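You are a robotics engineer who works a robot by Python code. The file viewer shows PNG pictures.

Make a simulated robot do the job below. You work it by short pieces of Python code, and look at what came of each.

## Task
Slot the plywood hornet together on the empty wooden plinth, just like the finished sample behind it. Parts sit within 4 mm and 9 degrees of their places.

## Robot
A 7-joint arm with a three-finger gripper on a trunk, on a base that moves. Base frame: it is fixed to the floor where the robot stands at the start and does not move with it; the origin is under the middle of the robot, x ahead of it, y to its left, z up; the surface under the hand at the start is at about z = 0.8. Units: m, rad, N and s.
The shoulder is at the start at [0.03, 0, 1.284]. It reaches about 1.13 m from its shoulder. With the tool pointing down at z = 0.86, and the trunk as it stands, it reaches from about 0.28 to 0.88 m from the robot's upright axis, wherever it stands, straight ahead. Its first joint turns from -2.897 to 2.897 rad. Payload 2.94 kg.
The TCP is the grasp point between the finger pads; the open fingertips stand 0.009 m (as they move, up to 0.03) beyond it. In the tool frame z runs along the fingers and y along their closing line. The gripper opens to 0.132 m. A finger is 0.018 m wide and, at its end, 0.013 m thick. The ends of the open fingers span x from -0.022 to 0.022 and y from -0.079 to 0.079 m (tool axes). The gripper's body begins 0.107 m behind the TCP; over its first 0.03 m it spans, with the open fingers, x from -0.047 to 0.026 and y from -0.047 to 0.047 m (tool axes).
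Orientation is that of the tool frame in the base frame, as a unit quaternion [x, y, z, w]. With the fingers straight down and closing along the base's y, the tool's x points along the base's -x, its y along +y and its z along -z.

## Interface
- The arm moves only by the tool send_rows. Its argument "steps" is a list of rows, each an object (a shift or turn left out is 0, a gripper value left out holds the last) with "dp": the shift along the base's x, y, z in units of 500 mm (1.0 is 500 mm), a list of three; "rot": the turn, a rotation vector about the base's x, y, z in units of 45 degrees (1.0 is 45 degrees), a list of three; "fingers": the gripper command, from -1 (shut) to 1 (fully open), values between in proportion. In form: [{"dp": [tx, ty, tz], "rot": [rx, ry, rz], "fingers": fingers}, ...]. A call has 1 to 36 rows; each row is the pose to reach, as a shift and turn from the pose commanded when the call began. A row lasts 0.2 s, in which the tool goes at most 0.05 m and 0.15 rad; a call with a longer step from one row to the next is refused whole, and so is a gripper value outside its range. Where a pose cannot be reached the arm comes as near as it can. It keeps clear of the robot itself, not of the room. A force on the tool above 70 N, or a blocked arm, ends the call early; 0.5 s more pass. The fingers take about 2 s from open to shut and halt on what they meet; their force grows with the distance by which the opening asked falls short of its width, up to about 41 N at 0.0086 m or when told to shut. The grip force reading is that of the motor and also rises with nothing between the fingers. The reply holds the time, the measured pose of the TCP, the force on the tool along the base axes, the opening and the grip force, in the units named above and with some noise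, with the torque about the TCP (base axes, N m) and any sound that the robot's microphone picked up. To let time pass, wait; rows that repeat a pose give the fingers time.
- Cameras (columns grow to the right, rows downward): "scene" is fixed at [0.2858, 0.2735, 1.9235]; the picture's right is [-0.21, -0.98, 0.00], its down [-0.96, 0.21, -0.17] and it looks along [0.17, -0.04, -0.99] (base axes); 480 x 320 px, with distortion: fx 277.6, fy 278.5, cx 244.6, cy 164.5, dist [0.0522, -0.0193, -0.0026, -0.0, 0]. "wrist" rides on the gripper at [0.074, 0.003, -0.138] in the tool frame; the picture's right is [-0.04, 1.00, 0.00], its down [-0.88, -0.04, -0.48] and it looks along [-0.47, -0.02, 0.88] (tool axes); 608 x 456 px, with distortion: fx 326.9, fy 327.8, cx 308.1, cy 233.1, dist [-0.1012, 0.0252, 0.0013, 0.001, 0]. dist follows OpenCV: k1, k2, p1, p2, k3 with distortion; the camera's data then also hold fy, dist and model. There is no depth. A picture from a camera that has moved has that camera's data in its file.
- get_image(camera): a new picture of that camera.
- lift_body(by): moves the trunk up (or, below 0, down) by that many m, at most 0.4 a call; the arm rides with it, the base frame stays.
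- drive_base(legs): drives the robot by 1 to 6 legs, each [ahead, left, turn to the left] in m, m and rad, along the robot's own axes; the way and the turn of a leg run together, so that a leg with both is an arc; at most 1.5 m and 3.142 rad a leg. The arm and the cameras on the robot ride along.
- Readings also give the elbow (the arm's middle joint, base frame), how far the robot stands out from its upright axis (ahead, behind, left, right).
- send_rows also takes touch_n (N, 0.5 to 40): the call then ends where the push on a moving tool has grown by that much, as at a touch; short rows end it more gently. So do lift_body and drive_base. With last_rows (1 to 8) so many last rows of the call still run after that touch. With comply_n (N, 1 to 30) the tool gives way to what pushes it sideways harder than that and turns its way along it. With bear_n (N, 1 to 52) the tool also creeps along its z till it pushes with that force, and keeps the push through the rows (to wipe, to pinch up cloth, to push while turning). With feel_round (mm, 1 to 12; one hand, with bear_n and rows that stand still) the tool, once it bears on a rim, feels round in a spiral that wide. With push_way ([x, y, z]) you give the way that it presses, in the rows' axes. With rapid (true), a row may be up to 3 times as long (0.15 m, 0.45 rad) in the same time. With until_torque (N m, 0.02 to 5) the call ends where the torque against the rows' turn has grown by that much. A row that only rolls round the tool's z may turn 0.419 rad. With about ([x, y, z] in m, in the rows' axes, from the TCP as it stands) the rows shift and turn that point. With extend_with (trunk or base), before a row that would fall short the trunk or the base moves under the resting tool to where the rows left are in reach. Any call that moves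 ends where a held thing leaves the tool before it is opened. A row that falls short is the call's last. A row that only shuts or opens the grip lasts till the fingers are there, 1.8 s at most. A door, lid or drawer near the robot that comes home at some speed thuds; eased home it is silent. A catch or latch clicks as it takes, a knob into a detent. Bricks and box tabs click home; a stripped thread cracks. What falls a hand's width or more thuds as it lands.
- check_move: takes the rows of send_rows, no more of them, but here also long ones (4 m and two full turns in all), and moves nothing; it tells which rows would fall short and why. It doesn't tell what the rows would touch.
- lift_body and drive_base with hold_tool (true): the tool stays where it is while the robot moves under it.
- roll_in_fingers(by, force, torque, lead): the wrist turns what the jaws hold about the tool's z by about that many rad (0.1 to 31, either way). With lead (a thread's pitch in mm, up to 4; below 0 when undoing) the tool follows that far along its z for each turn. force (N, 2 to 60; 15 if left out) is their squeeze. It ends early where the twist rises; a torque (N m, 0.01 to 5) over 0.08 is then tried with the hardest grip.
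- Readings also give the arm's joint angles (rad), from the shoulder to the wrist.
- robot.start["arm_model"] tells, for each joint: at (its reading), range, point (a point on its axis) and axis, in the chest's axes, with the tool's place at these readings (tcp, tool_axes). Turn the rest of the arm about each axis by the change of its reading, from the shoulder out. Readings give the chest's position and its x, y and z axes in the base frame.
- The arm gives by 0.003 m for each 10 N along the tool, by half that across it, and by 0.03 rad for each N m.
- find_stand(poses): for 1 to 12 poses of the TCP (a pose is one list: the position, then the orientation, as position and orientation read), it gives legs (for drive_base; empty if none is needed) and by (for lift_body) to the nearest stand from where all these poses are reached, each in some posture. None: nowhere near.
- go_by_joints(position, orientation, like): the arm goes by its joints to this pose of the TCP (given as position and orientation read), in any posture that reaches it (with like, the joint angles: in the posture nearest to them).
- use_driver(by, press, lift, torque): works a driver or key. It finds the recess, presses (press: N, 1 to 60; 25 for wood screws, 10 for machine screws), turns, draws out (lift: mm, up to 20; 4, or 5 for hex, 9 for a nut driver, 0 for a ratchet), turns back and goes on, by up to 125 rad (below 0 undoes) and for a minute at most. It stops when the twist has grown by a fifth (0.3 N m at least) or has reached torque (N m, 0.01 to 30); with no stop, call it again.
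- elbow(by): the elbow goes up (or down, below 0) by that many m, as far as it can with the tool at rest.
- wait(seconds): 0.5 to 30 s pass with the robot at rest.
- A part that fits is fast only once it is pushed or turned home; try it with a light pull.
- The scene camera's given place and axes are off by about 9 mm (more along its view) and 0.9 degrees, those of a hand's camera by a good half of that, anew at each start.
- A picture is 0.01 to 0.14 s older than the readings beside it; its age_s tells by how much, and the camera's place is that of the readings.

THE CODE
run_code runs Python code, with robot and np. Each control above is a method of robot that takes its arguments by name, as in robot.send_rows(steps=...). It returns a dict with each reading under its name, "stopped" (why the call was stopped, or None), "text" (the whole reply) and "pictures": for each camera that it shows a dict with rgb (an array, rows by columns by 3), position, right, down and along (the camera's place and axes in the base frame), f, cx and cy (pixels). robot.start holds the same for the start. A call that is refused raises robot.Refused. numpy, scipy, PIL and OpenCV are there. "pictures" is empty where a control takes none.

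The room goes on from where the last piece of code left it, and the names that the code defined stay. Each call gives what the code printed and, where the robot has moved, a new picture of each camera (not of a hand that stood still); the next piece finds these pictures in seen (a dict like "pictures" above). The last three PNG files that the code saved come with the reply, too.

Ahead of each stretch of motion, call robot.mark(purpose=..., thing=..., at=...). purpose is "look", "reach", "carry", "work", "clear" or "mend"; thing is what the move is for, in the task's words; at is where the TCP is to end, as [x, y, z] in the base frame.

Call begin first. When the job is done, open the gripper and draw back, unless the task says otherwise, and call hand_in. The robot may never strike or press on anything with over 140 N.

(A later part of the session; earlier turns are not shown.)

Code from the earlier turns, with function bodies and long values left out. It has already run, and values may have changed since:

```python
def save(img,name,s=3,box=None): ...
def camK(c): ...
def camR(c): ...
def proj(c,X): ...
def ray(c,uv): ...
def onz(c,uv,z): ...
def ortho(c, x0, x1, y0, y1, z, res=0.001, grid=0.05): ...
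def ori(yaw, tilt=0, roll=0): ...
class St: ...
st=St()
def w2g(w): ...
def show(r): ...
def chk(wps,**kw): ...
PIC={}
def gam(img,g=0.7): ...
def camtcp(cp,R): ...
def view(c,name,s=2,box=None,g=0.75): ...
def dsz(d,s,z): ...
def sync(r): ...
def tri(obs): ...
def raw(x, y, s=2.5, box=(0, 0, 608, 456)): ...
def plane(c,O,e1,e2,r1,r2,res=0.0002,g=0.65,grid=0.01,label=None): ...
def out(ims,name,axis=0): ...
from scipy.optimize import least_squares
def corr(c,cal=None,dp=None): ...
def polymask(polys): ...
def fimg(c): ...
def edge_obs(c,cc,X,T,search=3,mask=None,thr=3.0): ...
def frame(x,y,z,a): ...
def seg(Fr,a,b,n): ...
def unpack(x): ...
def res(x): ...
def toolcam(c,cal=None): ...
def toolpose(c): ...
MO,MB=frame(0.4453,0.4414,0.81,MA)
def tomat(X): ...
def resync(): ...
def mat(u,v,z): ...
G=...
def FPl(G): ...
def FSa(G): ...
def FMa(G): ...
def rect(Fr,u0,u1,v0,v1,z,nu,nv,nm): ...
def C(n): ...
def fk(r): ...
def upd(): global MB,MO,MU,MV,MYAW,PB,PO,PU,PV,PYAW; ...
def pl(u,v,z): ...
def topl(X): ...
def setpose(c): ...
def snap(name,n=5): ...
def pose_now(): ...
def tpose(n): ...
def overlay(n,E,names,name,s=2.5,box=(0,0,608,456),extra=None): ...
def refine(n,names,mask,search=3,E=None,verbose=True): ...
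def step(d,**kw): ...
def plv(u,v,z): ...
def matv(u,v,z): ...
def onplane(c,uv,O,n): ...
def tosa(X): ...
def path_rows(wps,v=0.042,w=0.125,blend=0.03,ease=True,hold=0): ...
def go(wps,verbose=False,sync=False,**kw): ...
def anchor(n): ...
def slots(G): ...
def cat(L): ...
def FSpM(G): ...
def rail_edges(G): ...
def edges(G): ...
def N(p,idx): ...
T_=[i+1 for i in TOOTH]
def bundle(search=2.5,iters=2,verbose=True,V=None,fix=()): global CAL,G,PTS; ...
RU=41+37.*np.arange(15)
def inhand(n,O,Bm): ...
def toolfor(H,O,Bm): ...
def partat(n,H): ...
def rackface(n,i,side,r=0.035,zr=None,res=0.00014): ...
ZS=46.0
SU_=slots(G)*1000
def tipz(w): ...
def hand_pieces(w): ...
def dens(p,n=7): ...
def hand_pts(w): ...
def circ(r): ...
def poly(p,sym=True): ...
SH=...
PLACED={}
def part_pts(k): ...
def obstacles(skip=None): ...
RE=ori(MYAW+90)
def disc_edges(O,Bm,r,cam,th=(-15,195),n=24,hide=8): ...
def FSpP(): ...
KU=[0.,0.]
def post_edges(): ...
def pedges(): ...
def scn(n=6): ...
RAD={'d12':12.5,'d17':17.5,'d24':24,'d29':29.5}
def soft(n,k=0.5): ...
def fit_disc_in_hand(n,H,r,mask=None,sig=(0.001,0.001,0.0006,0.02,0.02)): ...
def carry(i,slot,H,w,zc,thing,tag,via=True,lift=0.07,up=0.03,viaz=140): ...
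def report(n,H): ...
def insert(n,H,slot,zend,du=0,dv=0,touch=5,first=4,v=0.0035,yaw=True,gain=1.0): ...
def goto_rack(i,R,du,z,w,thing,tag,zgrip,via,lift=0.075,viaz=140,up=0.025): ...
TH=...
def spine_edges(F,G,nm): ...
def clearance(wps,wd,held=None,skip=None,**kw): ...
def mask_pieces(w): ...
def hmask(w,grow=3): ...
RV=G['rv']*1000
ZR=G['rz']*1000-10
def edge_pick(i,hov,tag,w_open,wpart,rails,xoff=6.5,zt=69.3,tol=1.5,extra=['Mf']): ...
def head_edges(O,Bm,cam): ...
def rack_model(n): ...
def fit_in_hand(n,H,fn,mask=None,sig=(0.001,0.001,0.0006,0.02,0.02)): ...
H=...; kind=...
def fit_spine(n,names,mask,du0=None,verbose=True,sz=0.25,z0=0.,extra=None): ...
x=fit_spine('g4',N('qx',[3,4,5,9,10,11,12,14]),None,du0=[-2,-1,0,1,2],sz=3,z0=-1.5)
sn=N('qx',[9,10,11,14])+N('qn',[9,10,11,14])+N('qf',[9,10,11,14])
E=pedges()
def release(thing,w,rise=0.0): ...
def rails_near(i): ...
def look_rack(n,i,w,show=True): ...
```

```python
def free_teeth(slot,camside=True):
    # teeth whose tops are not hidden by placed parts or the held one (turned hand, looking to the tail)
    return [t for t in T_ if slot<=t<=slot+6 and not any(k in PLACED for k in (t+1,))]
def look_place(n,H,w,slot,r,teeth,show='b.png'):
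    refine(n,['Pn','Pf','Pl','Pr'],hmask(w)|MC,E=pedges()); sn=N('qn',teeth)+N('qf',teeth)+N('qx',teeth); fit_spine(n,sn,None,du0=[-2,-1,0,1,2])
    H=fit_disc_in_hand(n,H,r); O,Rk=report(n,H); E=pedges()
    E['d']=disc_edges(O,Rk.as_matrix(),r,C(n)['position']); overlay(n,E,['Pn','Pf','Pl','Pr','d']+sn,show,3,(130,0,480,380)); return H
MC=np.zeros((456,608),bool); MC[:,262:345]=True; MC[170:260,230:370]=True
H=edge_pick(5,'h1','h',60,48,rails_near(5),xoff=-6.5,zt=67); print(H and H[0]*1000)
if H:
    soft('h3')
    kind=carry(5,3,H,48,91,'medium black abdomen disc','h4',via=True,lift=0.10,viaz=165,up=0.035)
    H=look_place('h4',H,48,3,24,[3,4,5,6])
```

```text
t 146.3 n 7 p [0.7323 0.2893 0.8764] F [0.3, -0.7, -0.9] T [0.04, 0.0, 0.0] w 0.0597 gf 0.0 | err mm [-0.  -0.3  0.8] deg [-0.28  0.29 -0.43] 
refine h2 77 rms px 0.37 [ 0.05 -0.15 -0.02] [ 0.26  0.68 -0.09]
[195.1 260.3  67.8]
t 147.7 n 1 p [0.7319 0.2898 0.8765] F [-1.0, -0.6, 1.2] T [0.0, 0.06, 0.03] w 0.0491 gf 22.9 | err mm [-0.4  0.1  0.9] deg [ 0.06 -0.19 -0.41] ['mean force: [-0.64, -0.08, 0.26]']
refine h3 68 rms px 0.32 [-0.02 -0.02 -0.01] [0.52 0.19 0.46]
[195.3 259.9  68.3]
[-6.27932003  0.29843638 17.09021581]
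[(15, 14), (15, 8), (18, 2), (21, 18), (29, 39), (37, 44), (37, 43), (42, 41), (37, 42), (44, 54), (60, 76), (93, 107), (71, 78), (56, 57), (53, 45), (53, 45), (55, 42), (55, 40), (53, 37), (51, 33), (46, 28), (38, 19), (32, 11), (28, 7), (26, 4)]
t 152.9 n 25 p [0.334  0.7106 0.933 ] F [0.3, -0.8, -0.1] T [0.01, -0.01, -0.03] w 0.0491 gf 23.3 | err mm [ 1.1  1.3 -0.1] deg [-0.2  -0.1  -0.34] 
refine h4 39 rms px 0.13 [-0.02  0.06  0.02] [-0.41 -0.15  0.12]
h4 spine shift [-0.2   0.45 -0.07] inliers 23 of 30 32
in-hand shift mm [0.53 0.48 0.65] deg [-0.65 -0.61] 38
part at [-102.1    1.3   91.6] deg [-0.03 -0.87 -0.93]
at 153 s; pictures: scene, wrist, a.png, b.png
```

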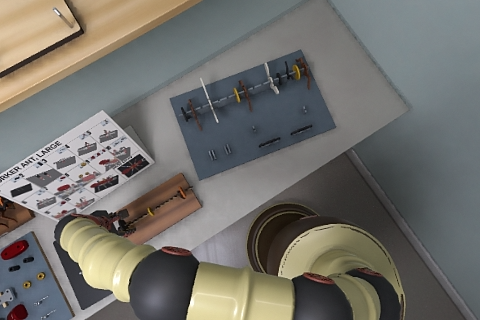

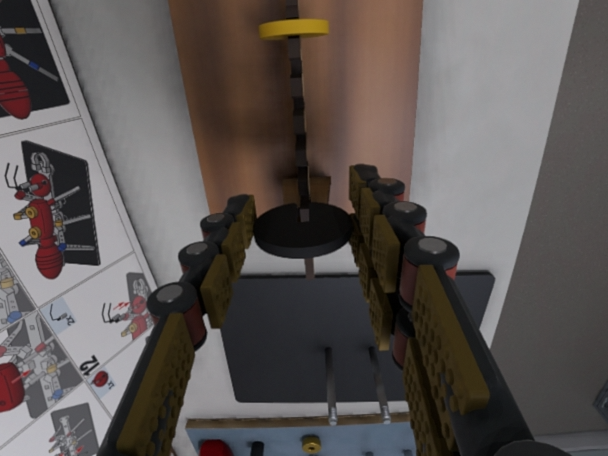

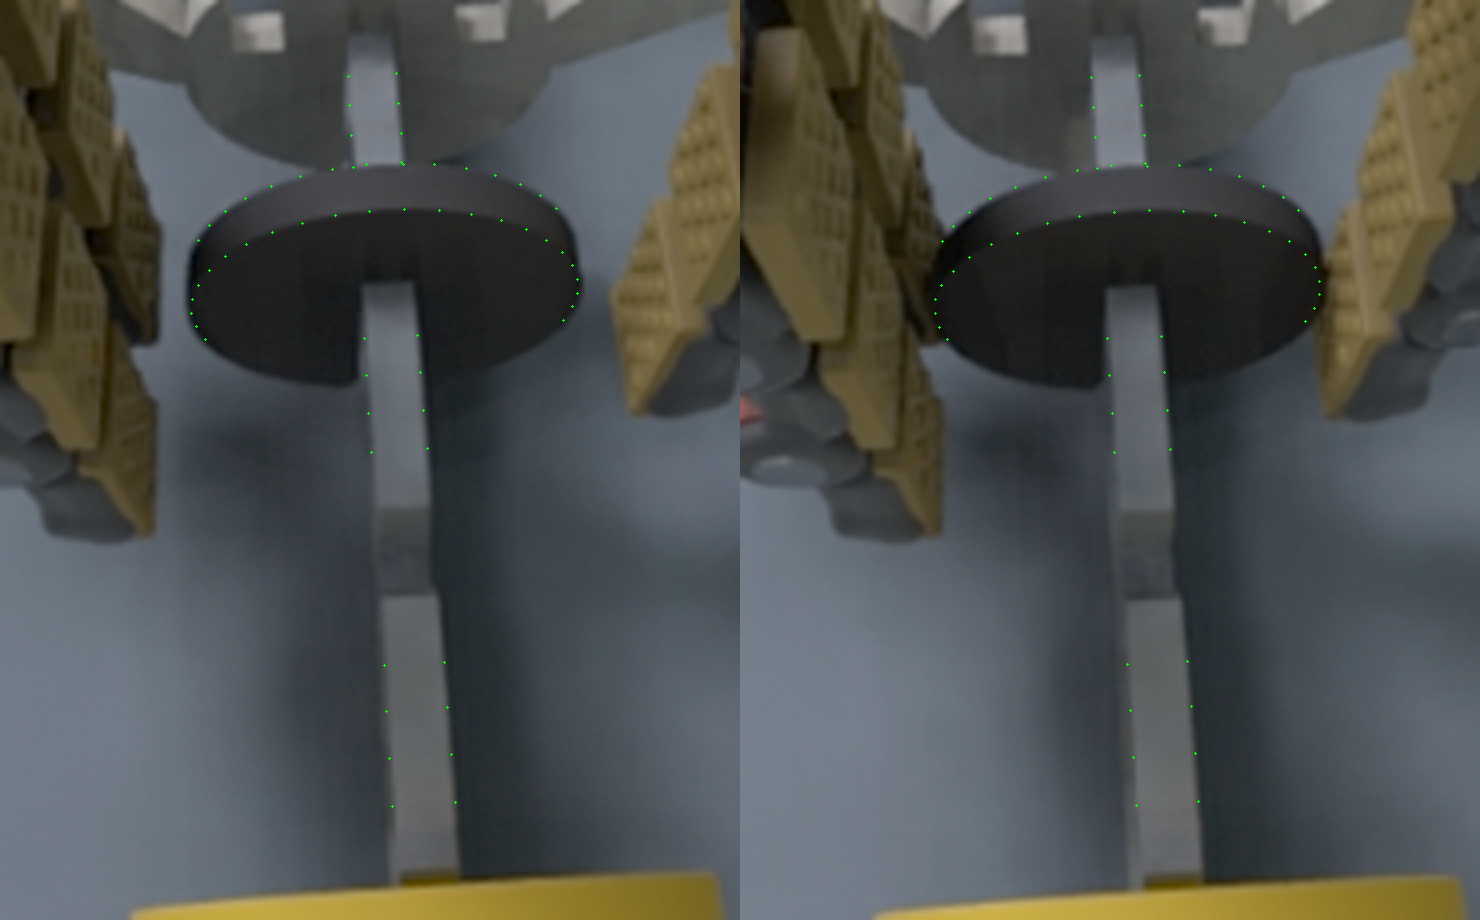

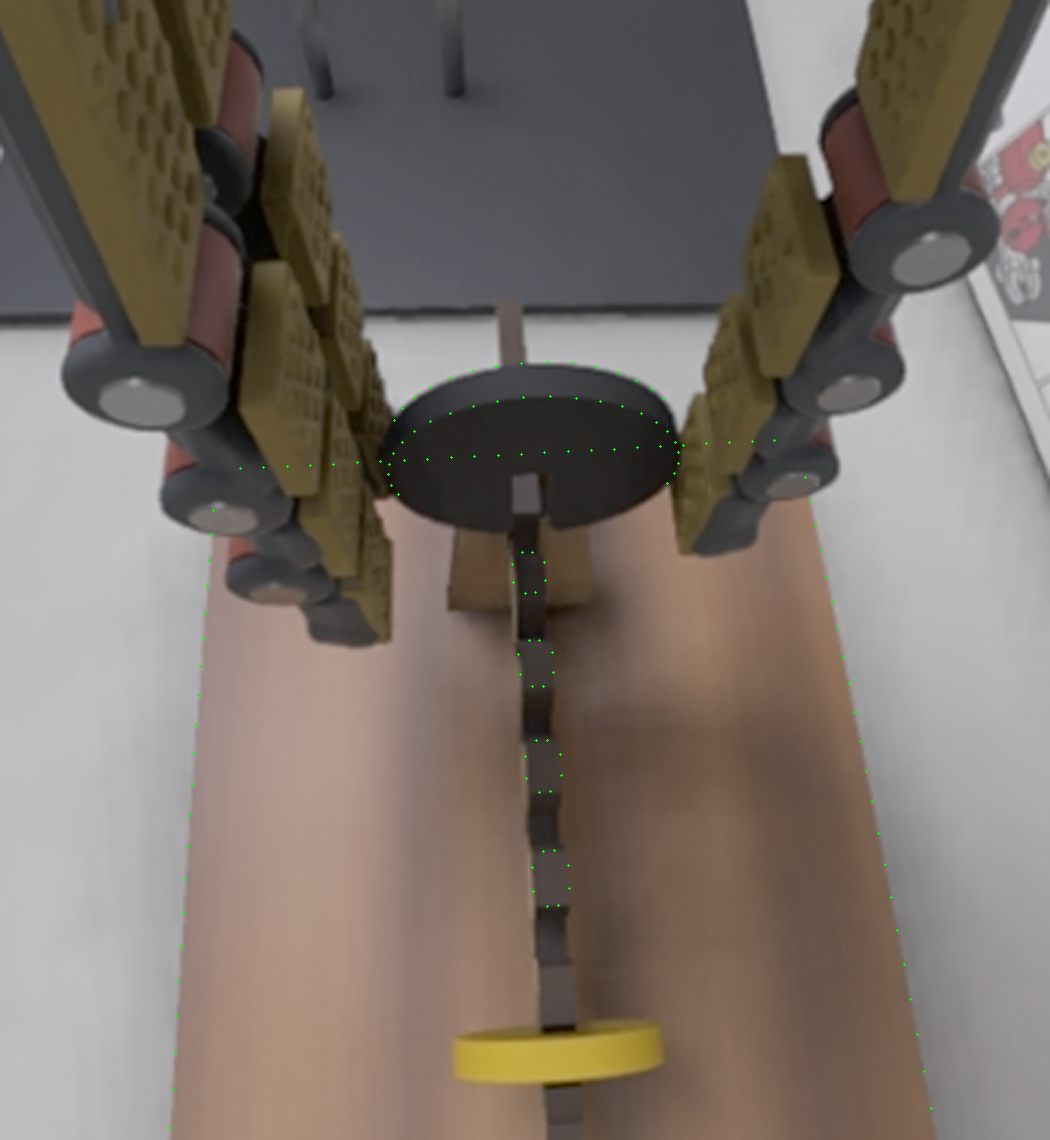

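```python
RAD['d24']=24.55; SH['d24']=circ(24.55)
H=inhand('h3',mat(RU[4],RV,ZR),MB); H=fit_disc_in_hand('h4',H,24.55); report('h4',H)
r=insert('h4',H,3,45,du=KU[0],dv=KU[1],touch=5,v=0.004)
def after(n,H,w,slot,r,teeth,show='b.png'):
    snap(n); refine(n,['Pn','Pf','Pl','Pr'],hmask(w)|MC,E=pedges()); sn=N('qn',teeth)+N('qf',teeth)+N('qx',teeth); fit_spine(n,sn,None,du0=[-2,-1,0,1,2])
    O,Rk=report(n,H); E=pedges()
    E['d']=disc_edges(pl(SU_[slot-1]+KU[0],KU[1],ZS),PB,r,C(n)['position']); overlay(n,E,['Pn','Pf','Pl','Pr','d']+sn,show,3,(130,0,480,380)); return topl(O)
o=after('h5',H,49,3,24.55,[3,4,5,6])
if o[2]<48:
    PLACED[3]=kind; release('medium black abdomen disc',60,rise=0.0015); snap('h6')
    goto_rack(12,RE,-6,112,60,'second medium black abdomen disc','i1',67,True,lift=0.085,viaz=150,up=0.05)
    look_rack('i1',12,60)
```

```text
in-hand shift mm [0.92 0.25 0.02] deg [-1.62 -0.04] 39
part at [-101.7    1.1   91. ] deg [-0.03 -1.84 -0.36]
correction [ 0.5  -0.65] down 46.0
t 156.0 n 13 p [0.331  0.71   0.8881] F [0.7, -0.4, 2.8] T [0.05, -0.02, -0.01] w 0.0491 gf 23.9 | err mm [-1.5  1.3  1. ] deg [-0.12 -0.13 -0.3 ] 
refine h5 36 rms px 0.12 [ 0.05 -0.07  0.01] [0.64 0.23 0.6 ]
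h5 spine shift [-1.92 -0.21 -0.36] inliers 24 of 29 32
part at [-102.2   -0.4   46.6] deg [ 0.17 -1.75 -0.34]
t 157.4 n 4 p [0.3321 0.7091 0.8884] F [0.6, -0.1, -0.6] T [-0.03, 0.02, -0.01] w 0.0603 gf 0.0 | err mm [-0.3  0.4 -0.2] deg [-0.16 -0.06 -0.31] 
[5, 8, 24, 45, 59, 58, 56, 52, 51, 53, 68, 78, 43, 29, 31, 59, 64, 63, 46, 37, 36, 30, 21, 11, 5, 5, 5]
t 163.3 n 27 p [0.7721 0.0468 0.9204] F [0.5, 0.0, 0.6] T [0.01, -0.03, -0.02] w 0.0603 gf 0.0 | err mm [ 1.2  0.6 -0.1] deg [-0.07  0.14  0.1 ] 
refine i1 103 rms px 0.22 [-0.08  0.07  0.01] [ 0.24 -0.19 -0.6 ]
tcp [441.9 261.  111.2]
at 163 s; pictures: scene, wrist, b.png, a.png
```

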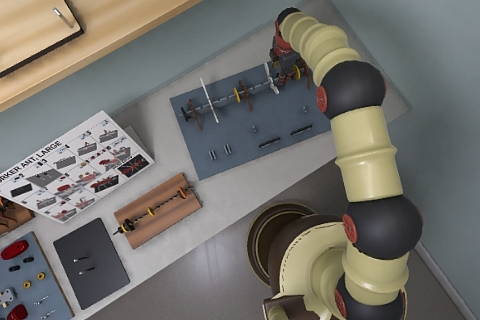

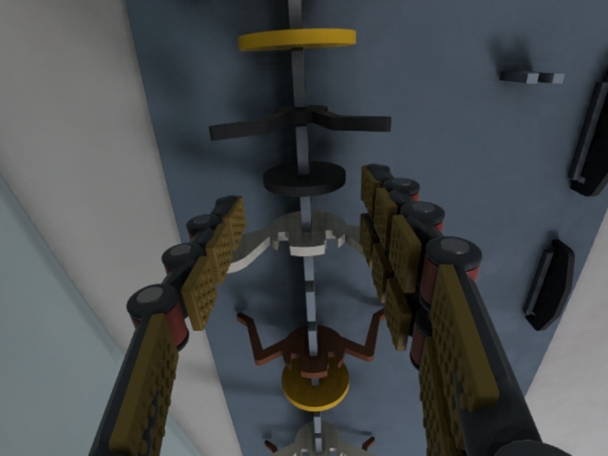

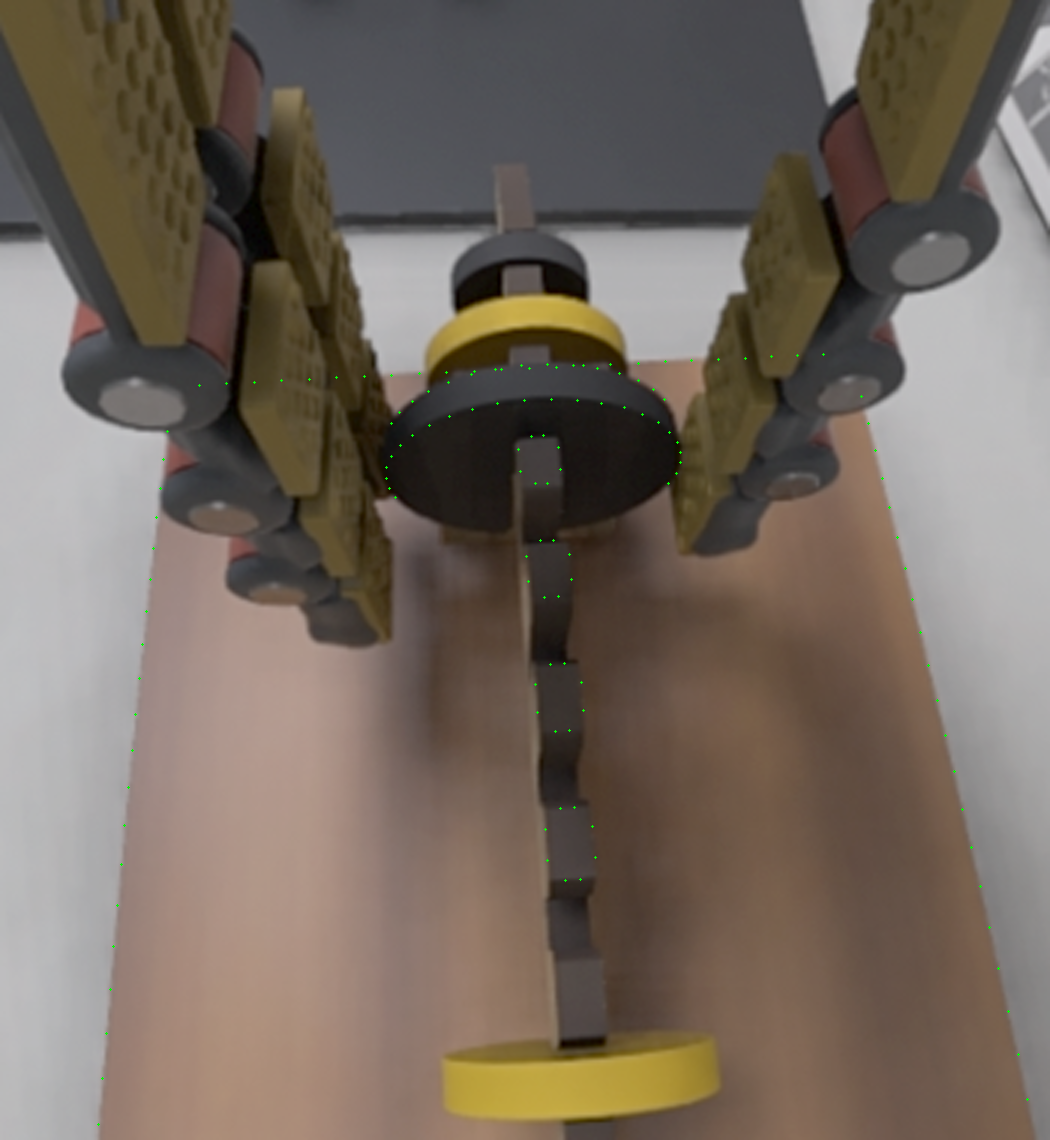

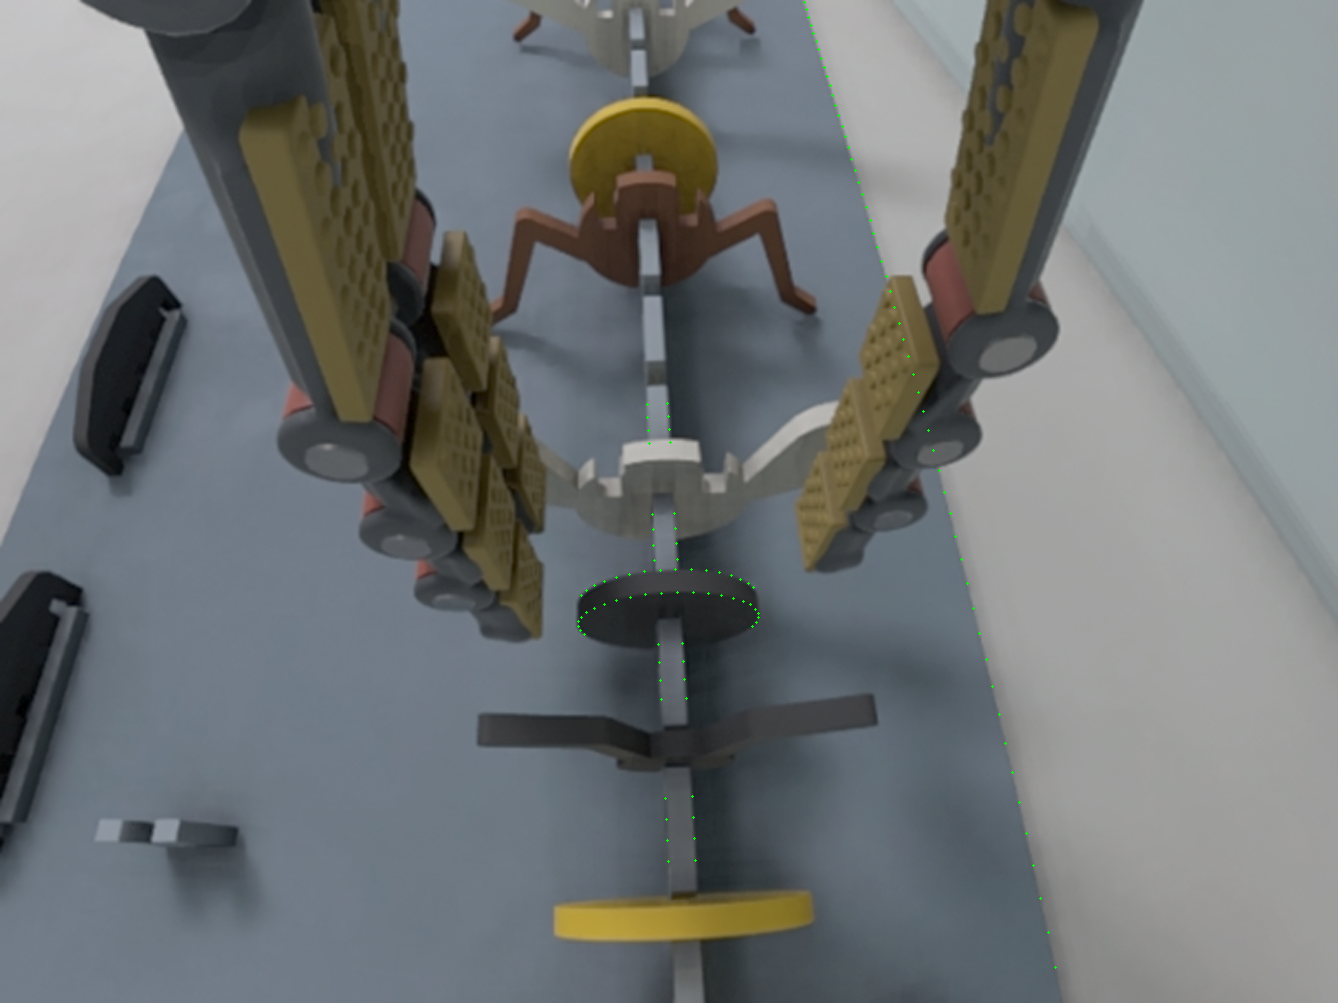

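```python
import inspect
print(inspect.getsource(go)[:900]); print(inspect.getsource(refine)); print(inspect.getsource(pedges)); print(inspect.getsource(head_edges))
print(RAD); print({k:(type(v),np.shape(v)) for k,v in SH.items()}); print(list(PIC.keys()))
E,nm=rack_model('i1'); overlay('i1',E,nm,'a.png',2.2)
```

```text
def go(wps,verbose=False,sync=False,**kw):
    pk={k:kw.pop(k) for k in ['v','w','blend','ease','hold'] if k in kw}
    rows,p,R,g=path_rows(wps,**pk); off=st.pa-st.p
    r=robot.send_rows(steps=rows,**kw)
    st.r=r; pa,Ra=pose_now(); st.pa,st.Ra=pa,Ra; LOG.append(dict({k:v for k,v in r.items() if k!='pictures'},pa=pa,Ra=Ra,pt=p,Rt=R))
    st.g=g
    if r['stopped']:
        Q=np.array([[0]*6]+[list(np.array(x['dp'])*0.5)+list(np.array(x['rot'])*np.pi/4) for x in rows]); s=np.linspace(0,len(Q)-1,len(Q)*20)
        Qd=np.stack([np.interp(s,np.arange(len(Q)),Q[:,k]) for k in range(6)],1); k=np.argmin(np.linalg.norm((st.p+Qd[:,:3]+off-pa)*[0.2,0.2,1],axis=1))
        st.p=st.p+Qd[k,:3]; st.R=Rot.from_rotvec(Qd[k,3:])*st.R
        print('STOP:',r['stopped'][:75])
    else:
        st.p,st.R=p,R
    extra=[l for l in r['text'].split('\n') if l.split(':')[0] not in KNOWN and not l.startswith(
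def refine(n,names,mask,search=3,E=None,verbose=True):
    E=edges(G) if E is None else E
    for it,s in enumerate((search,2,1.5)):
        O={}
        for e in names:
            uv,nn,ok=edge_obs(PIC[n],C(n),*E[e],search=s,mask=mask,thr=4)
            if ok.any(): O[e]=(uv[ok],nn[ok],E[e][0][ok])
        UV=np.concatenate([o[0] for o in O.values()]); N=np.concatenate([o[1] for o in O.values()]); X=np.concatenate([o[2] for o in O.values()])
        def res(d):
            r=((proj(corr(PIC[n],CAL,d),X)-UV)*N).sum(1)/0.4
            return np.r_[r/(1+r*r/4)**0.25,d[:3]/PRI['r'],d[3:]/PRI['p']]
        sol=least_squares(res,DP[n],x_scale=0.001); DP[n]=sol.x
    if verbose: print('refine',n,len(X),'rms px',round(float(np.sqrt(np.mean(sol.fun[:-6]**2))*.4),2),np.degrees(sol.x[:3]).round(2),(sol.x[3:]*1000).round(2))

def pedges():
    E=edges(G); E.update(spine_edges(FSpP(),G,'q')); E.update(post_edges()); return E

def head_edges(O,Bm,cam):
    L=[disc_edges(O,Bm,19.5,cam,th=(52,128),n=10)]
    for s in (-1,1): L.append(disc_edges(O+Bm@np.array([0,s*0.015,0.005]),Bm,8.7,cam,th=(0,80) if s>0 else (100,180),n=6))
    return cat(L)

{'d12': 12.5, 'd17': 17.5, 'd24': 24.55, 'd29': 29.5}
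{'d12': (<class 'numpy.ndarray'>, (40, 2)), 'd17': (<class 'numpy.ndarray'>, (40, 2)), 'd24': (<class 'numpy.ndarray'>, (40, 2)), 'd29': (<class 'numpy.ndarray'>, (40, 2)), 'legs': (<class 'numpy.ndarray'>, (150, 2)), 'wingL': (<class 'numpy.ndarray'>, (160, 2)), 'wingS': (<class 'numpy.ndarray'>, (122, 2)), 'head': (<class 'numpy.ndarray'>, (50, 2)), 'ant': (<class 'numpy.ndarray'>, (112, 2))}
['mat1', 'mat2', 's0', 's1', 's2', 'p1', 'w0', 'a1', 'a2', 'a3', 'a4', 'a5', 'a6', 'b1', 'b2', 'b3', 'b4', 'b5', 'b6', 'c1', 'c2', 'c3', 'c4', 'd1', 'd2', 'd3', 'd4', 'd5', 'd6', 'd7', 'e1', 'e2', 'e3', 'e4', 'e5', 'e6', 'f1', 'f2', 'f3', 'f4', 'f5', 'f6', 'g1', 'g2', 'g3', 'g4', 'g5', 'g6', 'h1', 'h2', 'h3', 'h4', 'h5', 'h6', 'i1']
at 163 s; pictures: a.png
```

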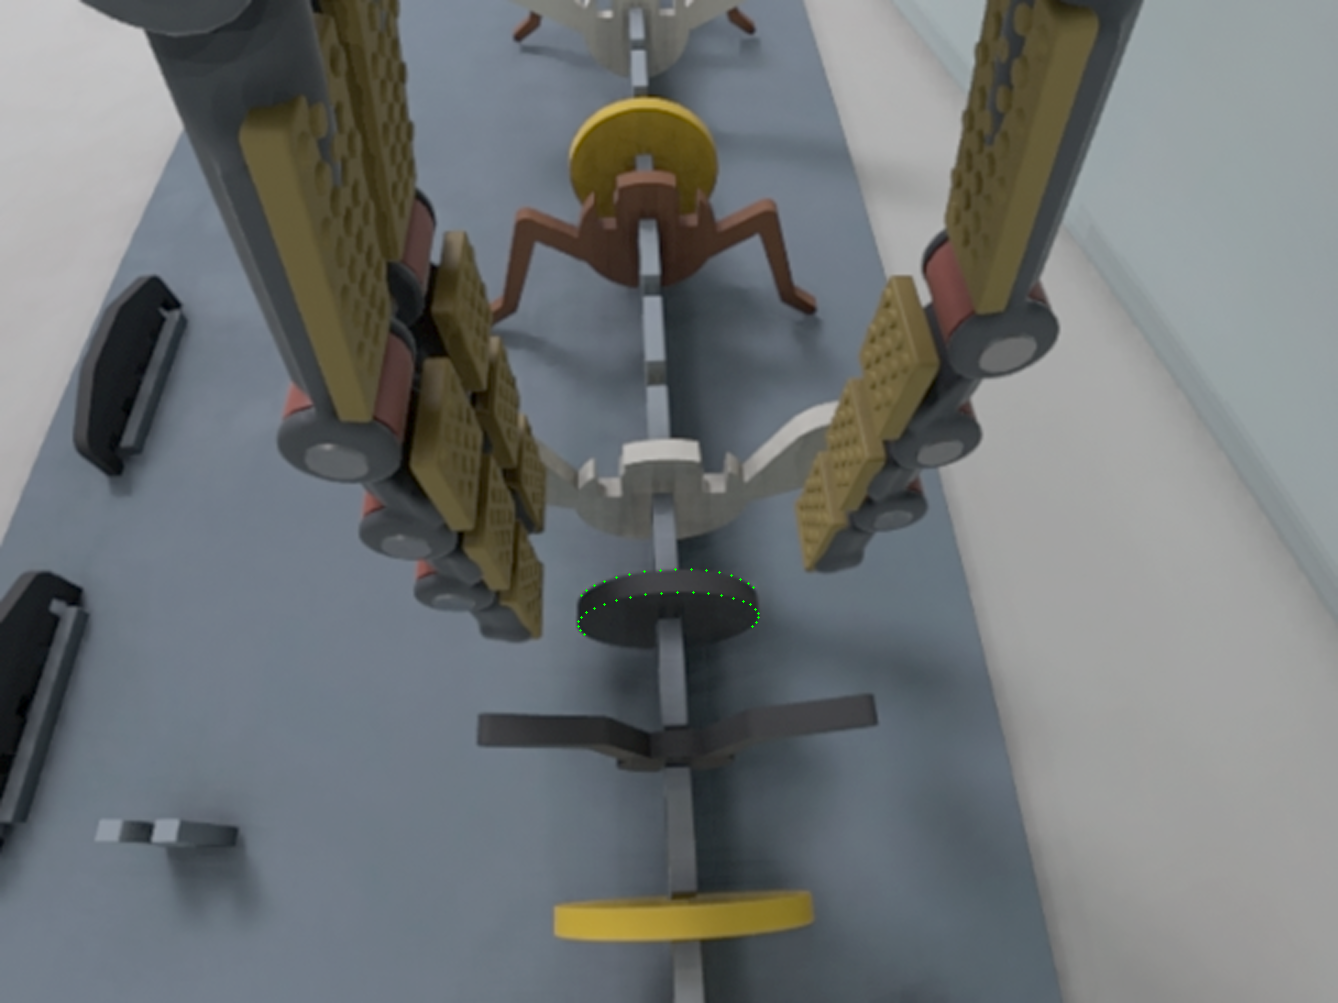

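```python
H=edge_pick(12,'i1','i',60,49,rails_near(12),xoff=6,zt=67); print(H)
```

```text
t 165.6 n 7 p [0.7711 0.0448 0.8754] F [-0.2, 0.8, 0.0] T [0.0, 0.02, -0.02] w 0.0603 gf 0.0 | err mm [ 0.2 -1.4 -0.2] deg [-0.08  0.14  0.06] 
refine i2 95 rms px 0.3 [-0.    0.03  0.08] [0.06 0.78 0.35]
[442.6 259.7  67.2]
t 167.0 n 1 p [0.7713 0.0451 0.8757] F [-0.1, 0.2, 0.2] T [0.02, 0.02, 0.03] w 0.0493 gf 19.4 | err mm [ 0.4 -1.1  0.2] deg [-0.19  0.19  0.05] ['mean force: [-0.09, -0.04, 0.0]']
refine i3 78 rms px 0.3 [-0.02  0.09  0.07] [-0.    0.64  0.26]
[442.5 259.7  67.4]
(array([ 0.00547291, -0.00006979,  0.01620573]), Rotation.from_matrix(array([[ 0.99999437,  0.00181478,  0.00282241],
                            [ 0.00179954, -0.99998384,  0.00539236],
                            [ 0.00283215, -0.00538725, -0.99998148]])))
at 167 s; pictures: scene, wrist, a.png
```

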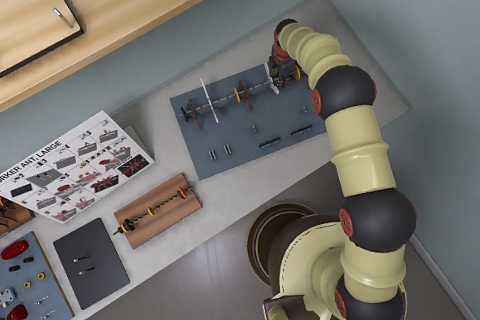

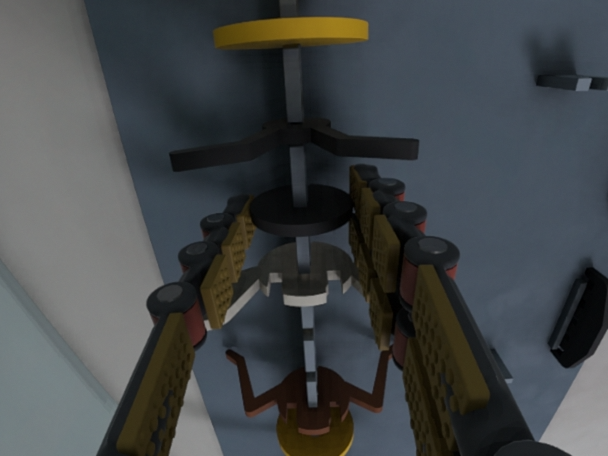

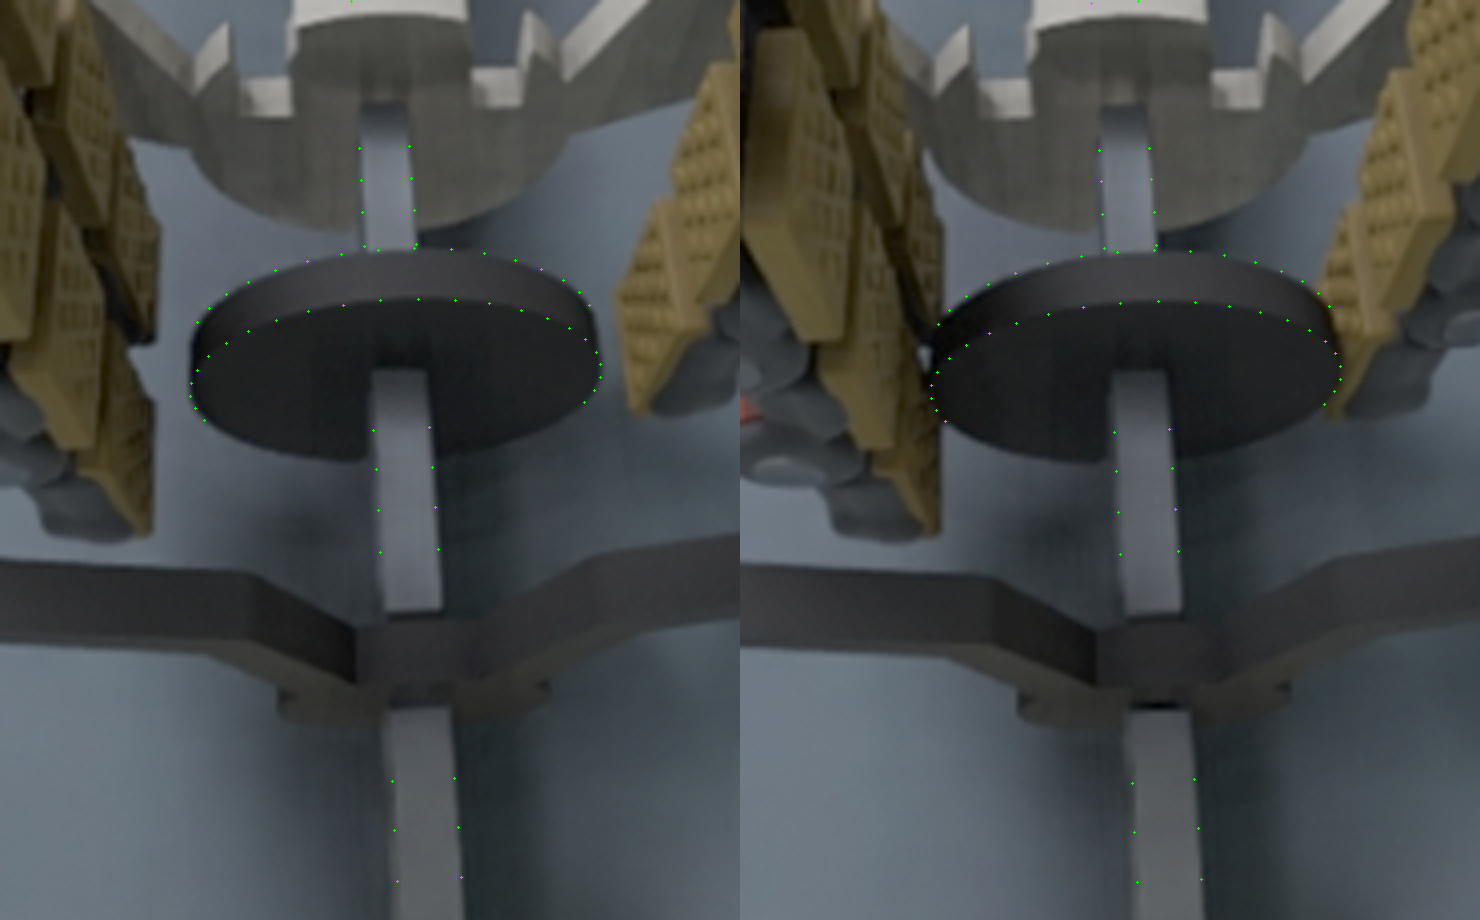

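```python
soft('i3')
kind=carry(12,7,H,49,91,'second medium black abdomen disc','i4',via=True,lift=0.10,viaz=165,up=0.035)
H=look_place('i4',H,49,7,24.55,[4,5,9,10,11])
```

```text
[(3, 15), (3, 8), (6, 2), (7, 18), (25, 35), (39, 36), (43, 35), (50, 46), (72, 67), (74, 73), (66, 78), (43, 56), (42, 54), (52, 64), (79, 90), (80, 94), (61, 65), (53, 47), (52, 41), (53, 40), (54, 38), (54, 35), (47, 28), (39, 20), (32, 11), (28, 6), (26, 4)]
t 172.7 n 27 p [0.3529 0.6548 0.9333] F [-0.4, -1.0, 0.5] T [0.02, -0.03, -0.01] w 0.0493 gf 19.4 | err mm [0.6 1.3 1. ] deg [ 0.38 -0.02 -0.45] 
refine i4 41 rms px 0.12 [-0.06  0.02 -0.  ] [-0.18 -0.25 -0.41]
i4 spine shift [-0.19  0.55 -0.37] inliers 18 of 21 40
in-hand shift mm [0.83 0.14 0.44] deg [-1.48 -0.53] 36
part at [-30.9   0.6  91.9] deg [ 0.11 -1.19 -0.98]
at 173 s; pictures: scene, wrist, b.png
```

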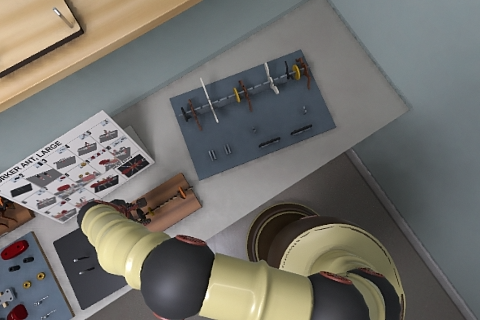

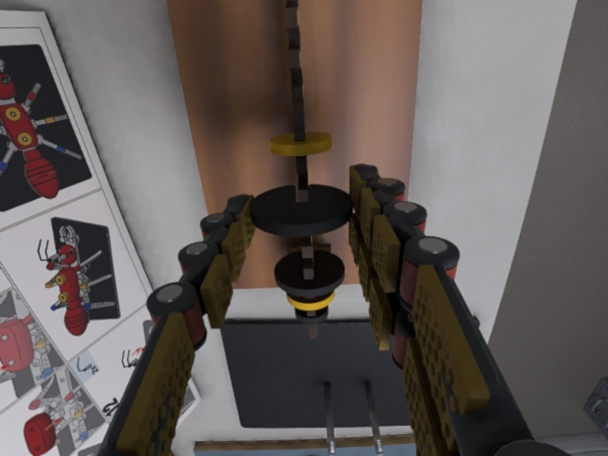

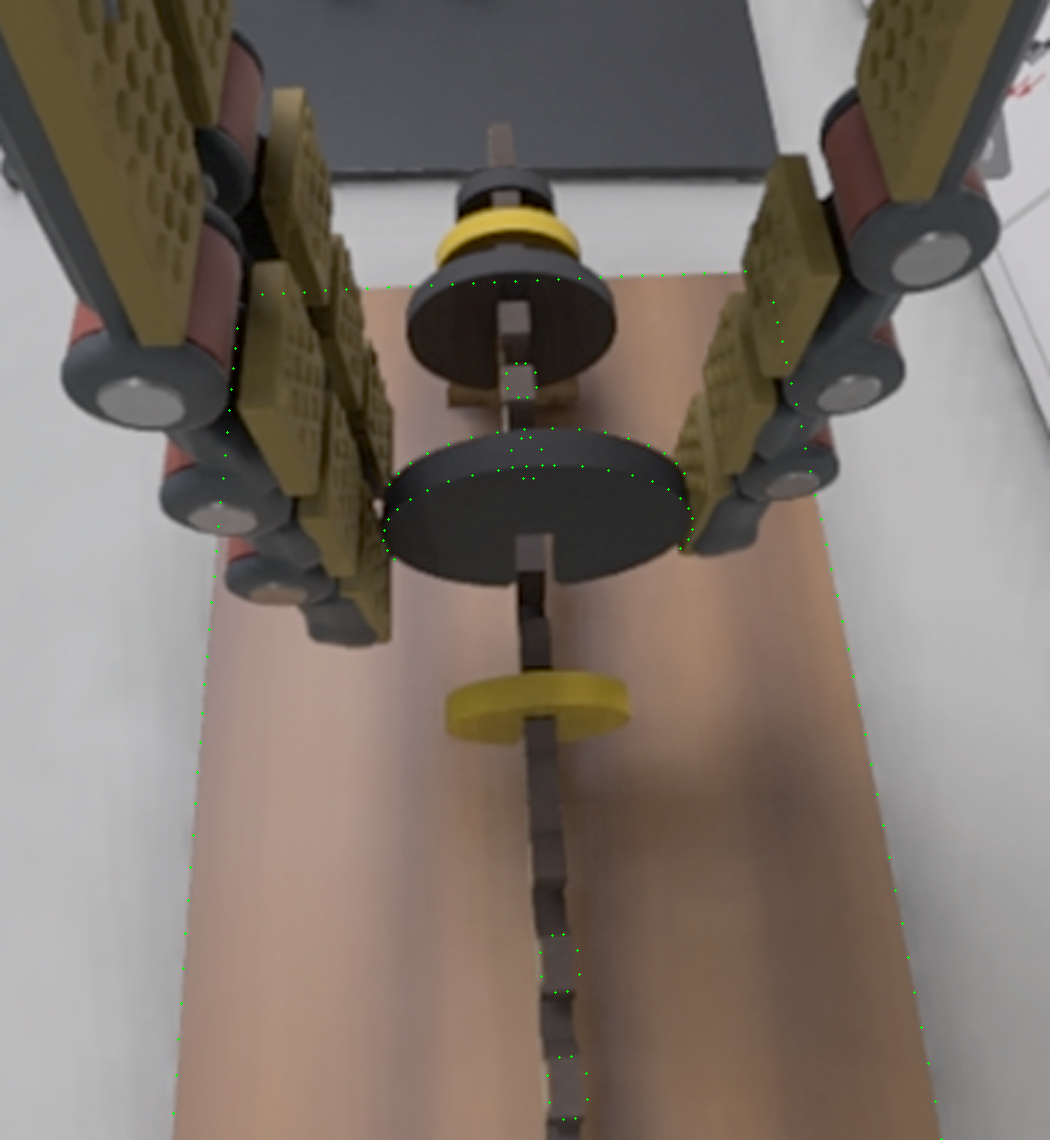

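```python
E=pedges(); print([k for k in E if k[0]=='q'][:200])
for teeth in ([3,4],[3,4,9,10,11],[9,10,11],[3,4,7,9,10,11]):
    sn=N('qn',teeth)+N('qf',teeth)+N('qx',teeth); fit_spine('i4',sn,None,du0=[-2,-1,0,1,2])
teeth=[3,4,6,7,9,10,11]; sn=N('qn',teeth)+N('qf',teeth)+N('qx',teeth)
E=pedges()
i1=overlay('i4',E,sn,None,7,(265,0,335,160)); i2=overlay('i4',E,sn,None,7,(275,150,345,310))
out([i1,i2],'a.png',1)
```

```text
['qv1', 'qb1', 'qv2', 'qb2', 'qv3', 'qb3', 'qv4', 'qb4', 'qv5', 'qb5', 'qv6', 'qb6', 'qv7', 'qb7', 'qv8', 'qb8', 'qv9', 'qb9', 'qv10', 'qb10', 'qv11', 'qb11', 'qv12', 'qb12', 'qv13', 'qb13', 'qv14', 'qb14', 'qv15', 'qb15', 'qn1', 'qn2', 'qn3', 'qn4', 'qn5', 'qn6', 'qn7', 'qn9', 'qn10', 'qn11', 'qn12', 'qn13', 'qn14', 'qf1', 'qf2', 'qf3', 'qf4', 'qf5', 'qf6', 'qf7', 'qf9', 'qf10', 'qf11', 'qf12', 'qf13', 'qf14', 'qx1', 'qx2', 'qx3', 'qx4', 'qx5', 'qx6', 'qx7', 'qx9', 'qx10', 'qx11', 'qx12', 'qx13', 'qx14']
i4 spine shift [ 0.32 -0.09  0.01] inliers 13 of 16 16
i4 spine shift [-0.16  0.44 -0.48] inliers 22 of 30 40
i4 spine shift [-0.28  0.57 -0.06] inliers 14 of 15 24
i4 spine shift [-0.18 -0.02 -0.44] inliers 25 of 36 48
at 173 s; pictures: a.png
```

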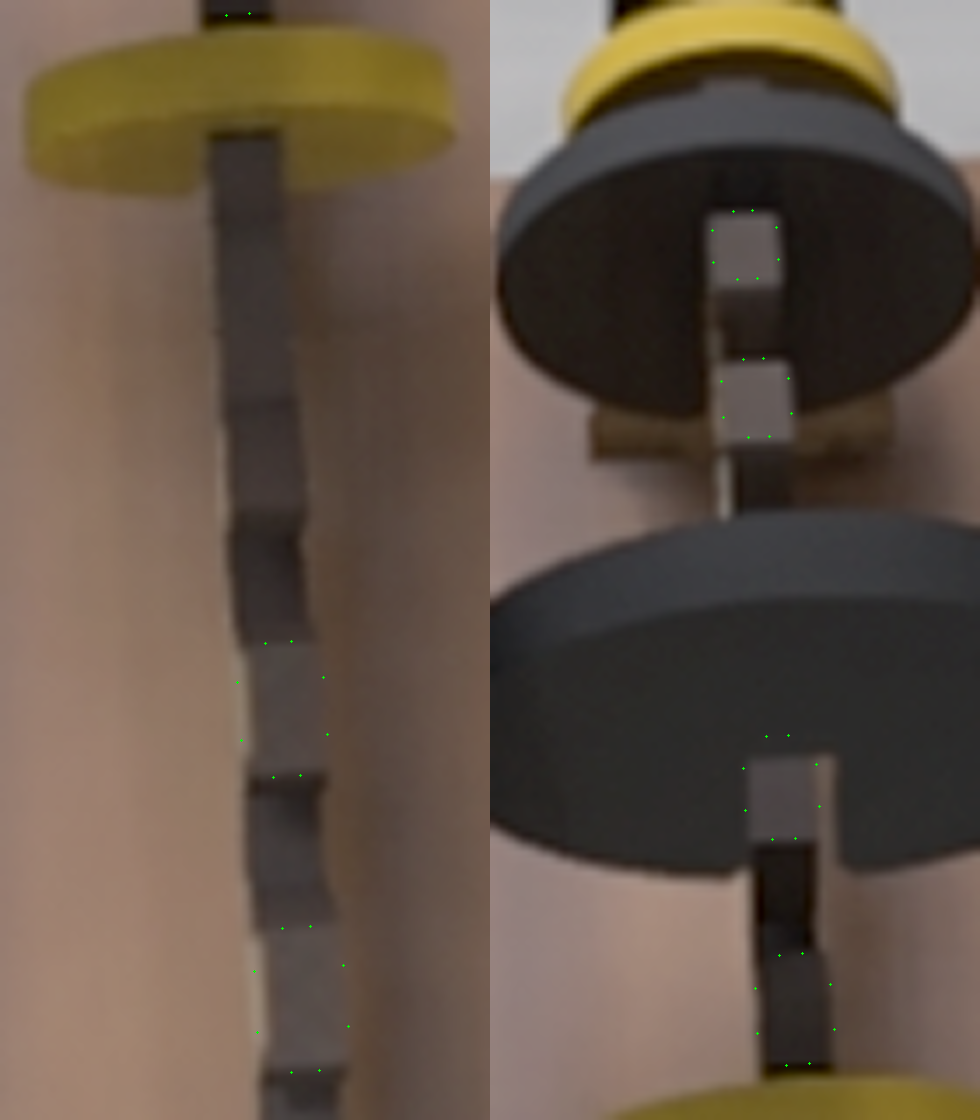

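```python
r=insert('i4',H,7,46.5,du=-0.3,dv=0.1,touch=5)
o=after('i5',H,49,7,24.55,[3,4,9,10,11])
```

```text
correction [ 1.6 -0.5] down 45.4
t 176.2 n 15 p [0.351  0.6524 0.8882] F [-0.1, 0.5, -0.1] T [-0.02, 0.0, -0.03] w 0.0493 gf 19.7 | err mm [-1.4  0.6  1.3] deg [ 0.2   0.08 -0.19] 
refine i5 42 rms px 0.1 [-0.08 -0.03 -0.05] [ 0.07 -0.42  0.12]
i5 spine shift [-0.52 -1.47 -0.07] inliers 19 of 24 40
part at [-28.9  -1.6  47.3] deg [ 0.   -1.35  0.02]
at 176 s; pictures: scene, wrist, b.png
```

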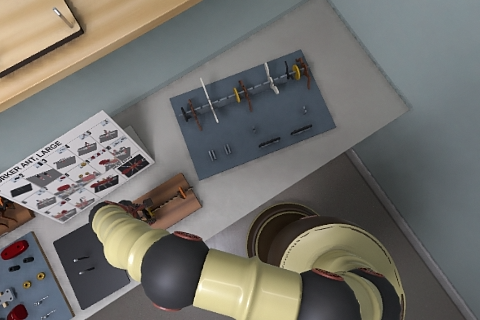

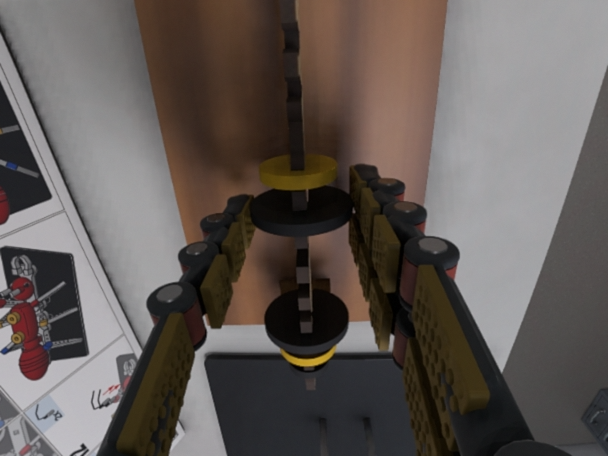

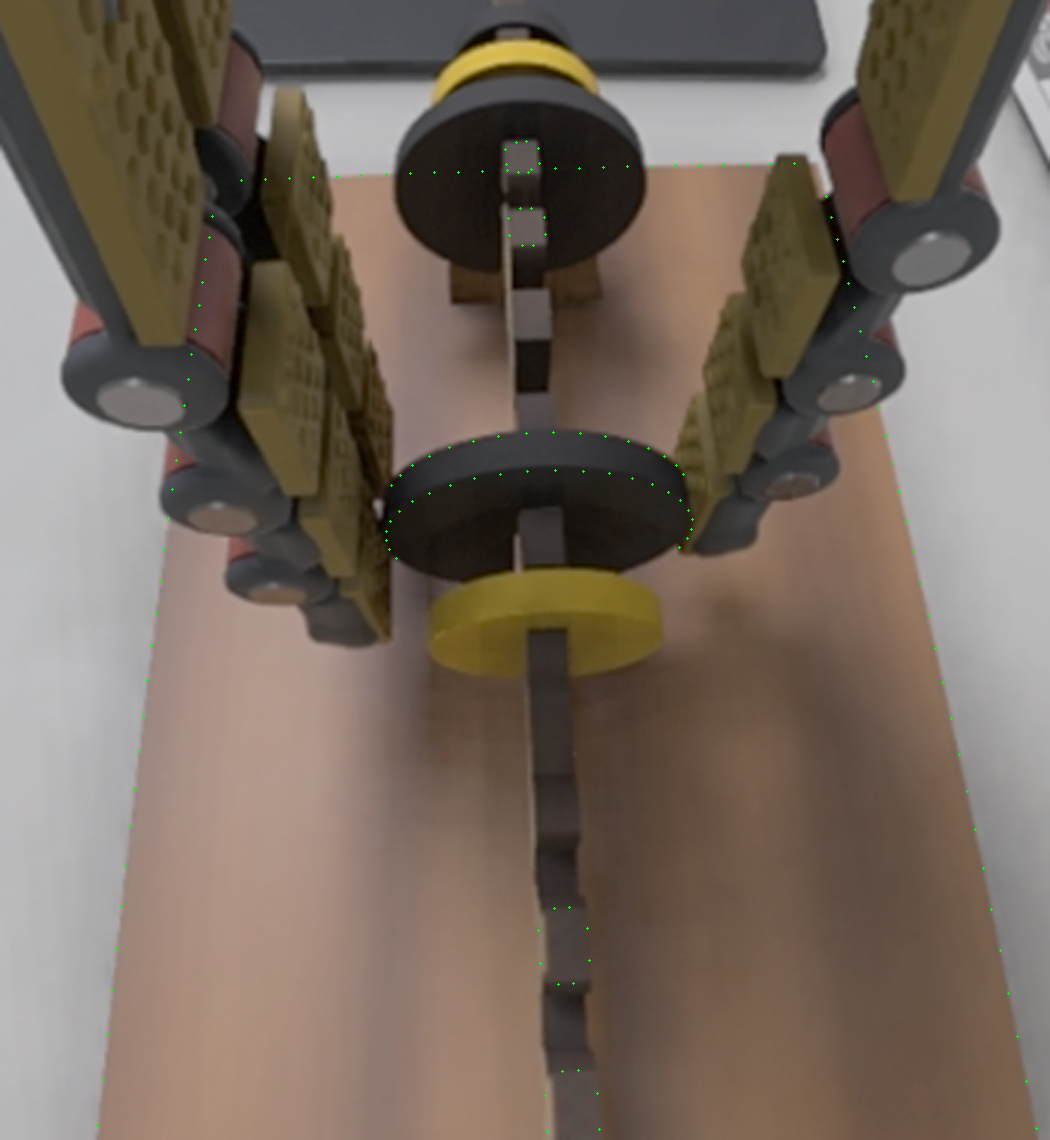

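```python
r=step(plv(0.3,1.4,-0.9),v=0.002,ease=False,touch_n=5)
PLACED[7]=kind; KU[1]=0.
release('second medium black abdomen disc',70)
goto_rack(7,RE,-6.5,113,70,'large yellow abdomen disc','j1',67,via=True,lift=0.08,viaz=175,up=0.05)
look_rack('j1',7,70)
```

```text
t 176.8 n 1 p [0.3526 0.6537 0.8871] F [-0.3, -0.5, 1.1] T [-0.01, -0.04, 0.03] w 0.0493 gf 19.6 | err mm [-1.3  1.7  1.2] deg [ 0.09  0.08 -0.28] 
t 177.8 n 1 p [0.3517 0.6528 0.887 ] F [-1.3, 0.5, 0.0] T [-0.02, 0.01, 0.0] w 0.0696 gf 0.0 | err mm [-2.1  0.8  1. ] deg [ 0.01  0.13 -0.27] ['mean force: [-0.49, -0.02, 1.25]']
[10, 12, 25, 45, 55, 60, 58, 59, 67, 84, 79, 53, 44, 43, 59, 65, 58, 52, 43, 34, 28, 25, 23]
t 182.8 n 23 p [0.7438 0.2286 0.9205] F [-0.9, 0.2, 0.0] T [0.0, 0.0, 0.01] w 0.0695 gf 0.0 | err mm [ 1.9 -0.9 -1.1] deg [ 0.22 -0.01 -0.17] 
refine j1 92 rms px 0.25 [-0.03 -0.04  0.02] [-0.11 -0.24  0.32]
tcp [257.9 261.3 112.2]
at 183 s; pictures: scene, wrist, a.png
```

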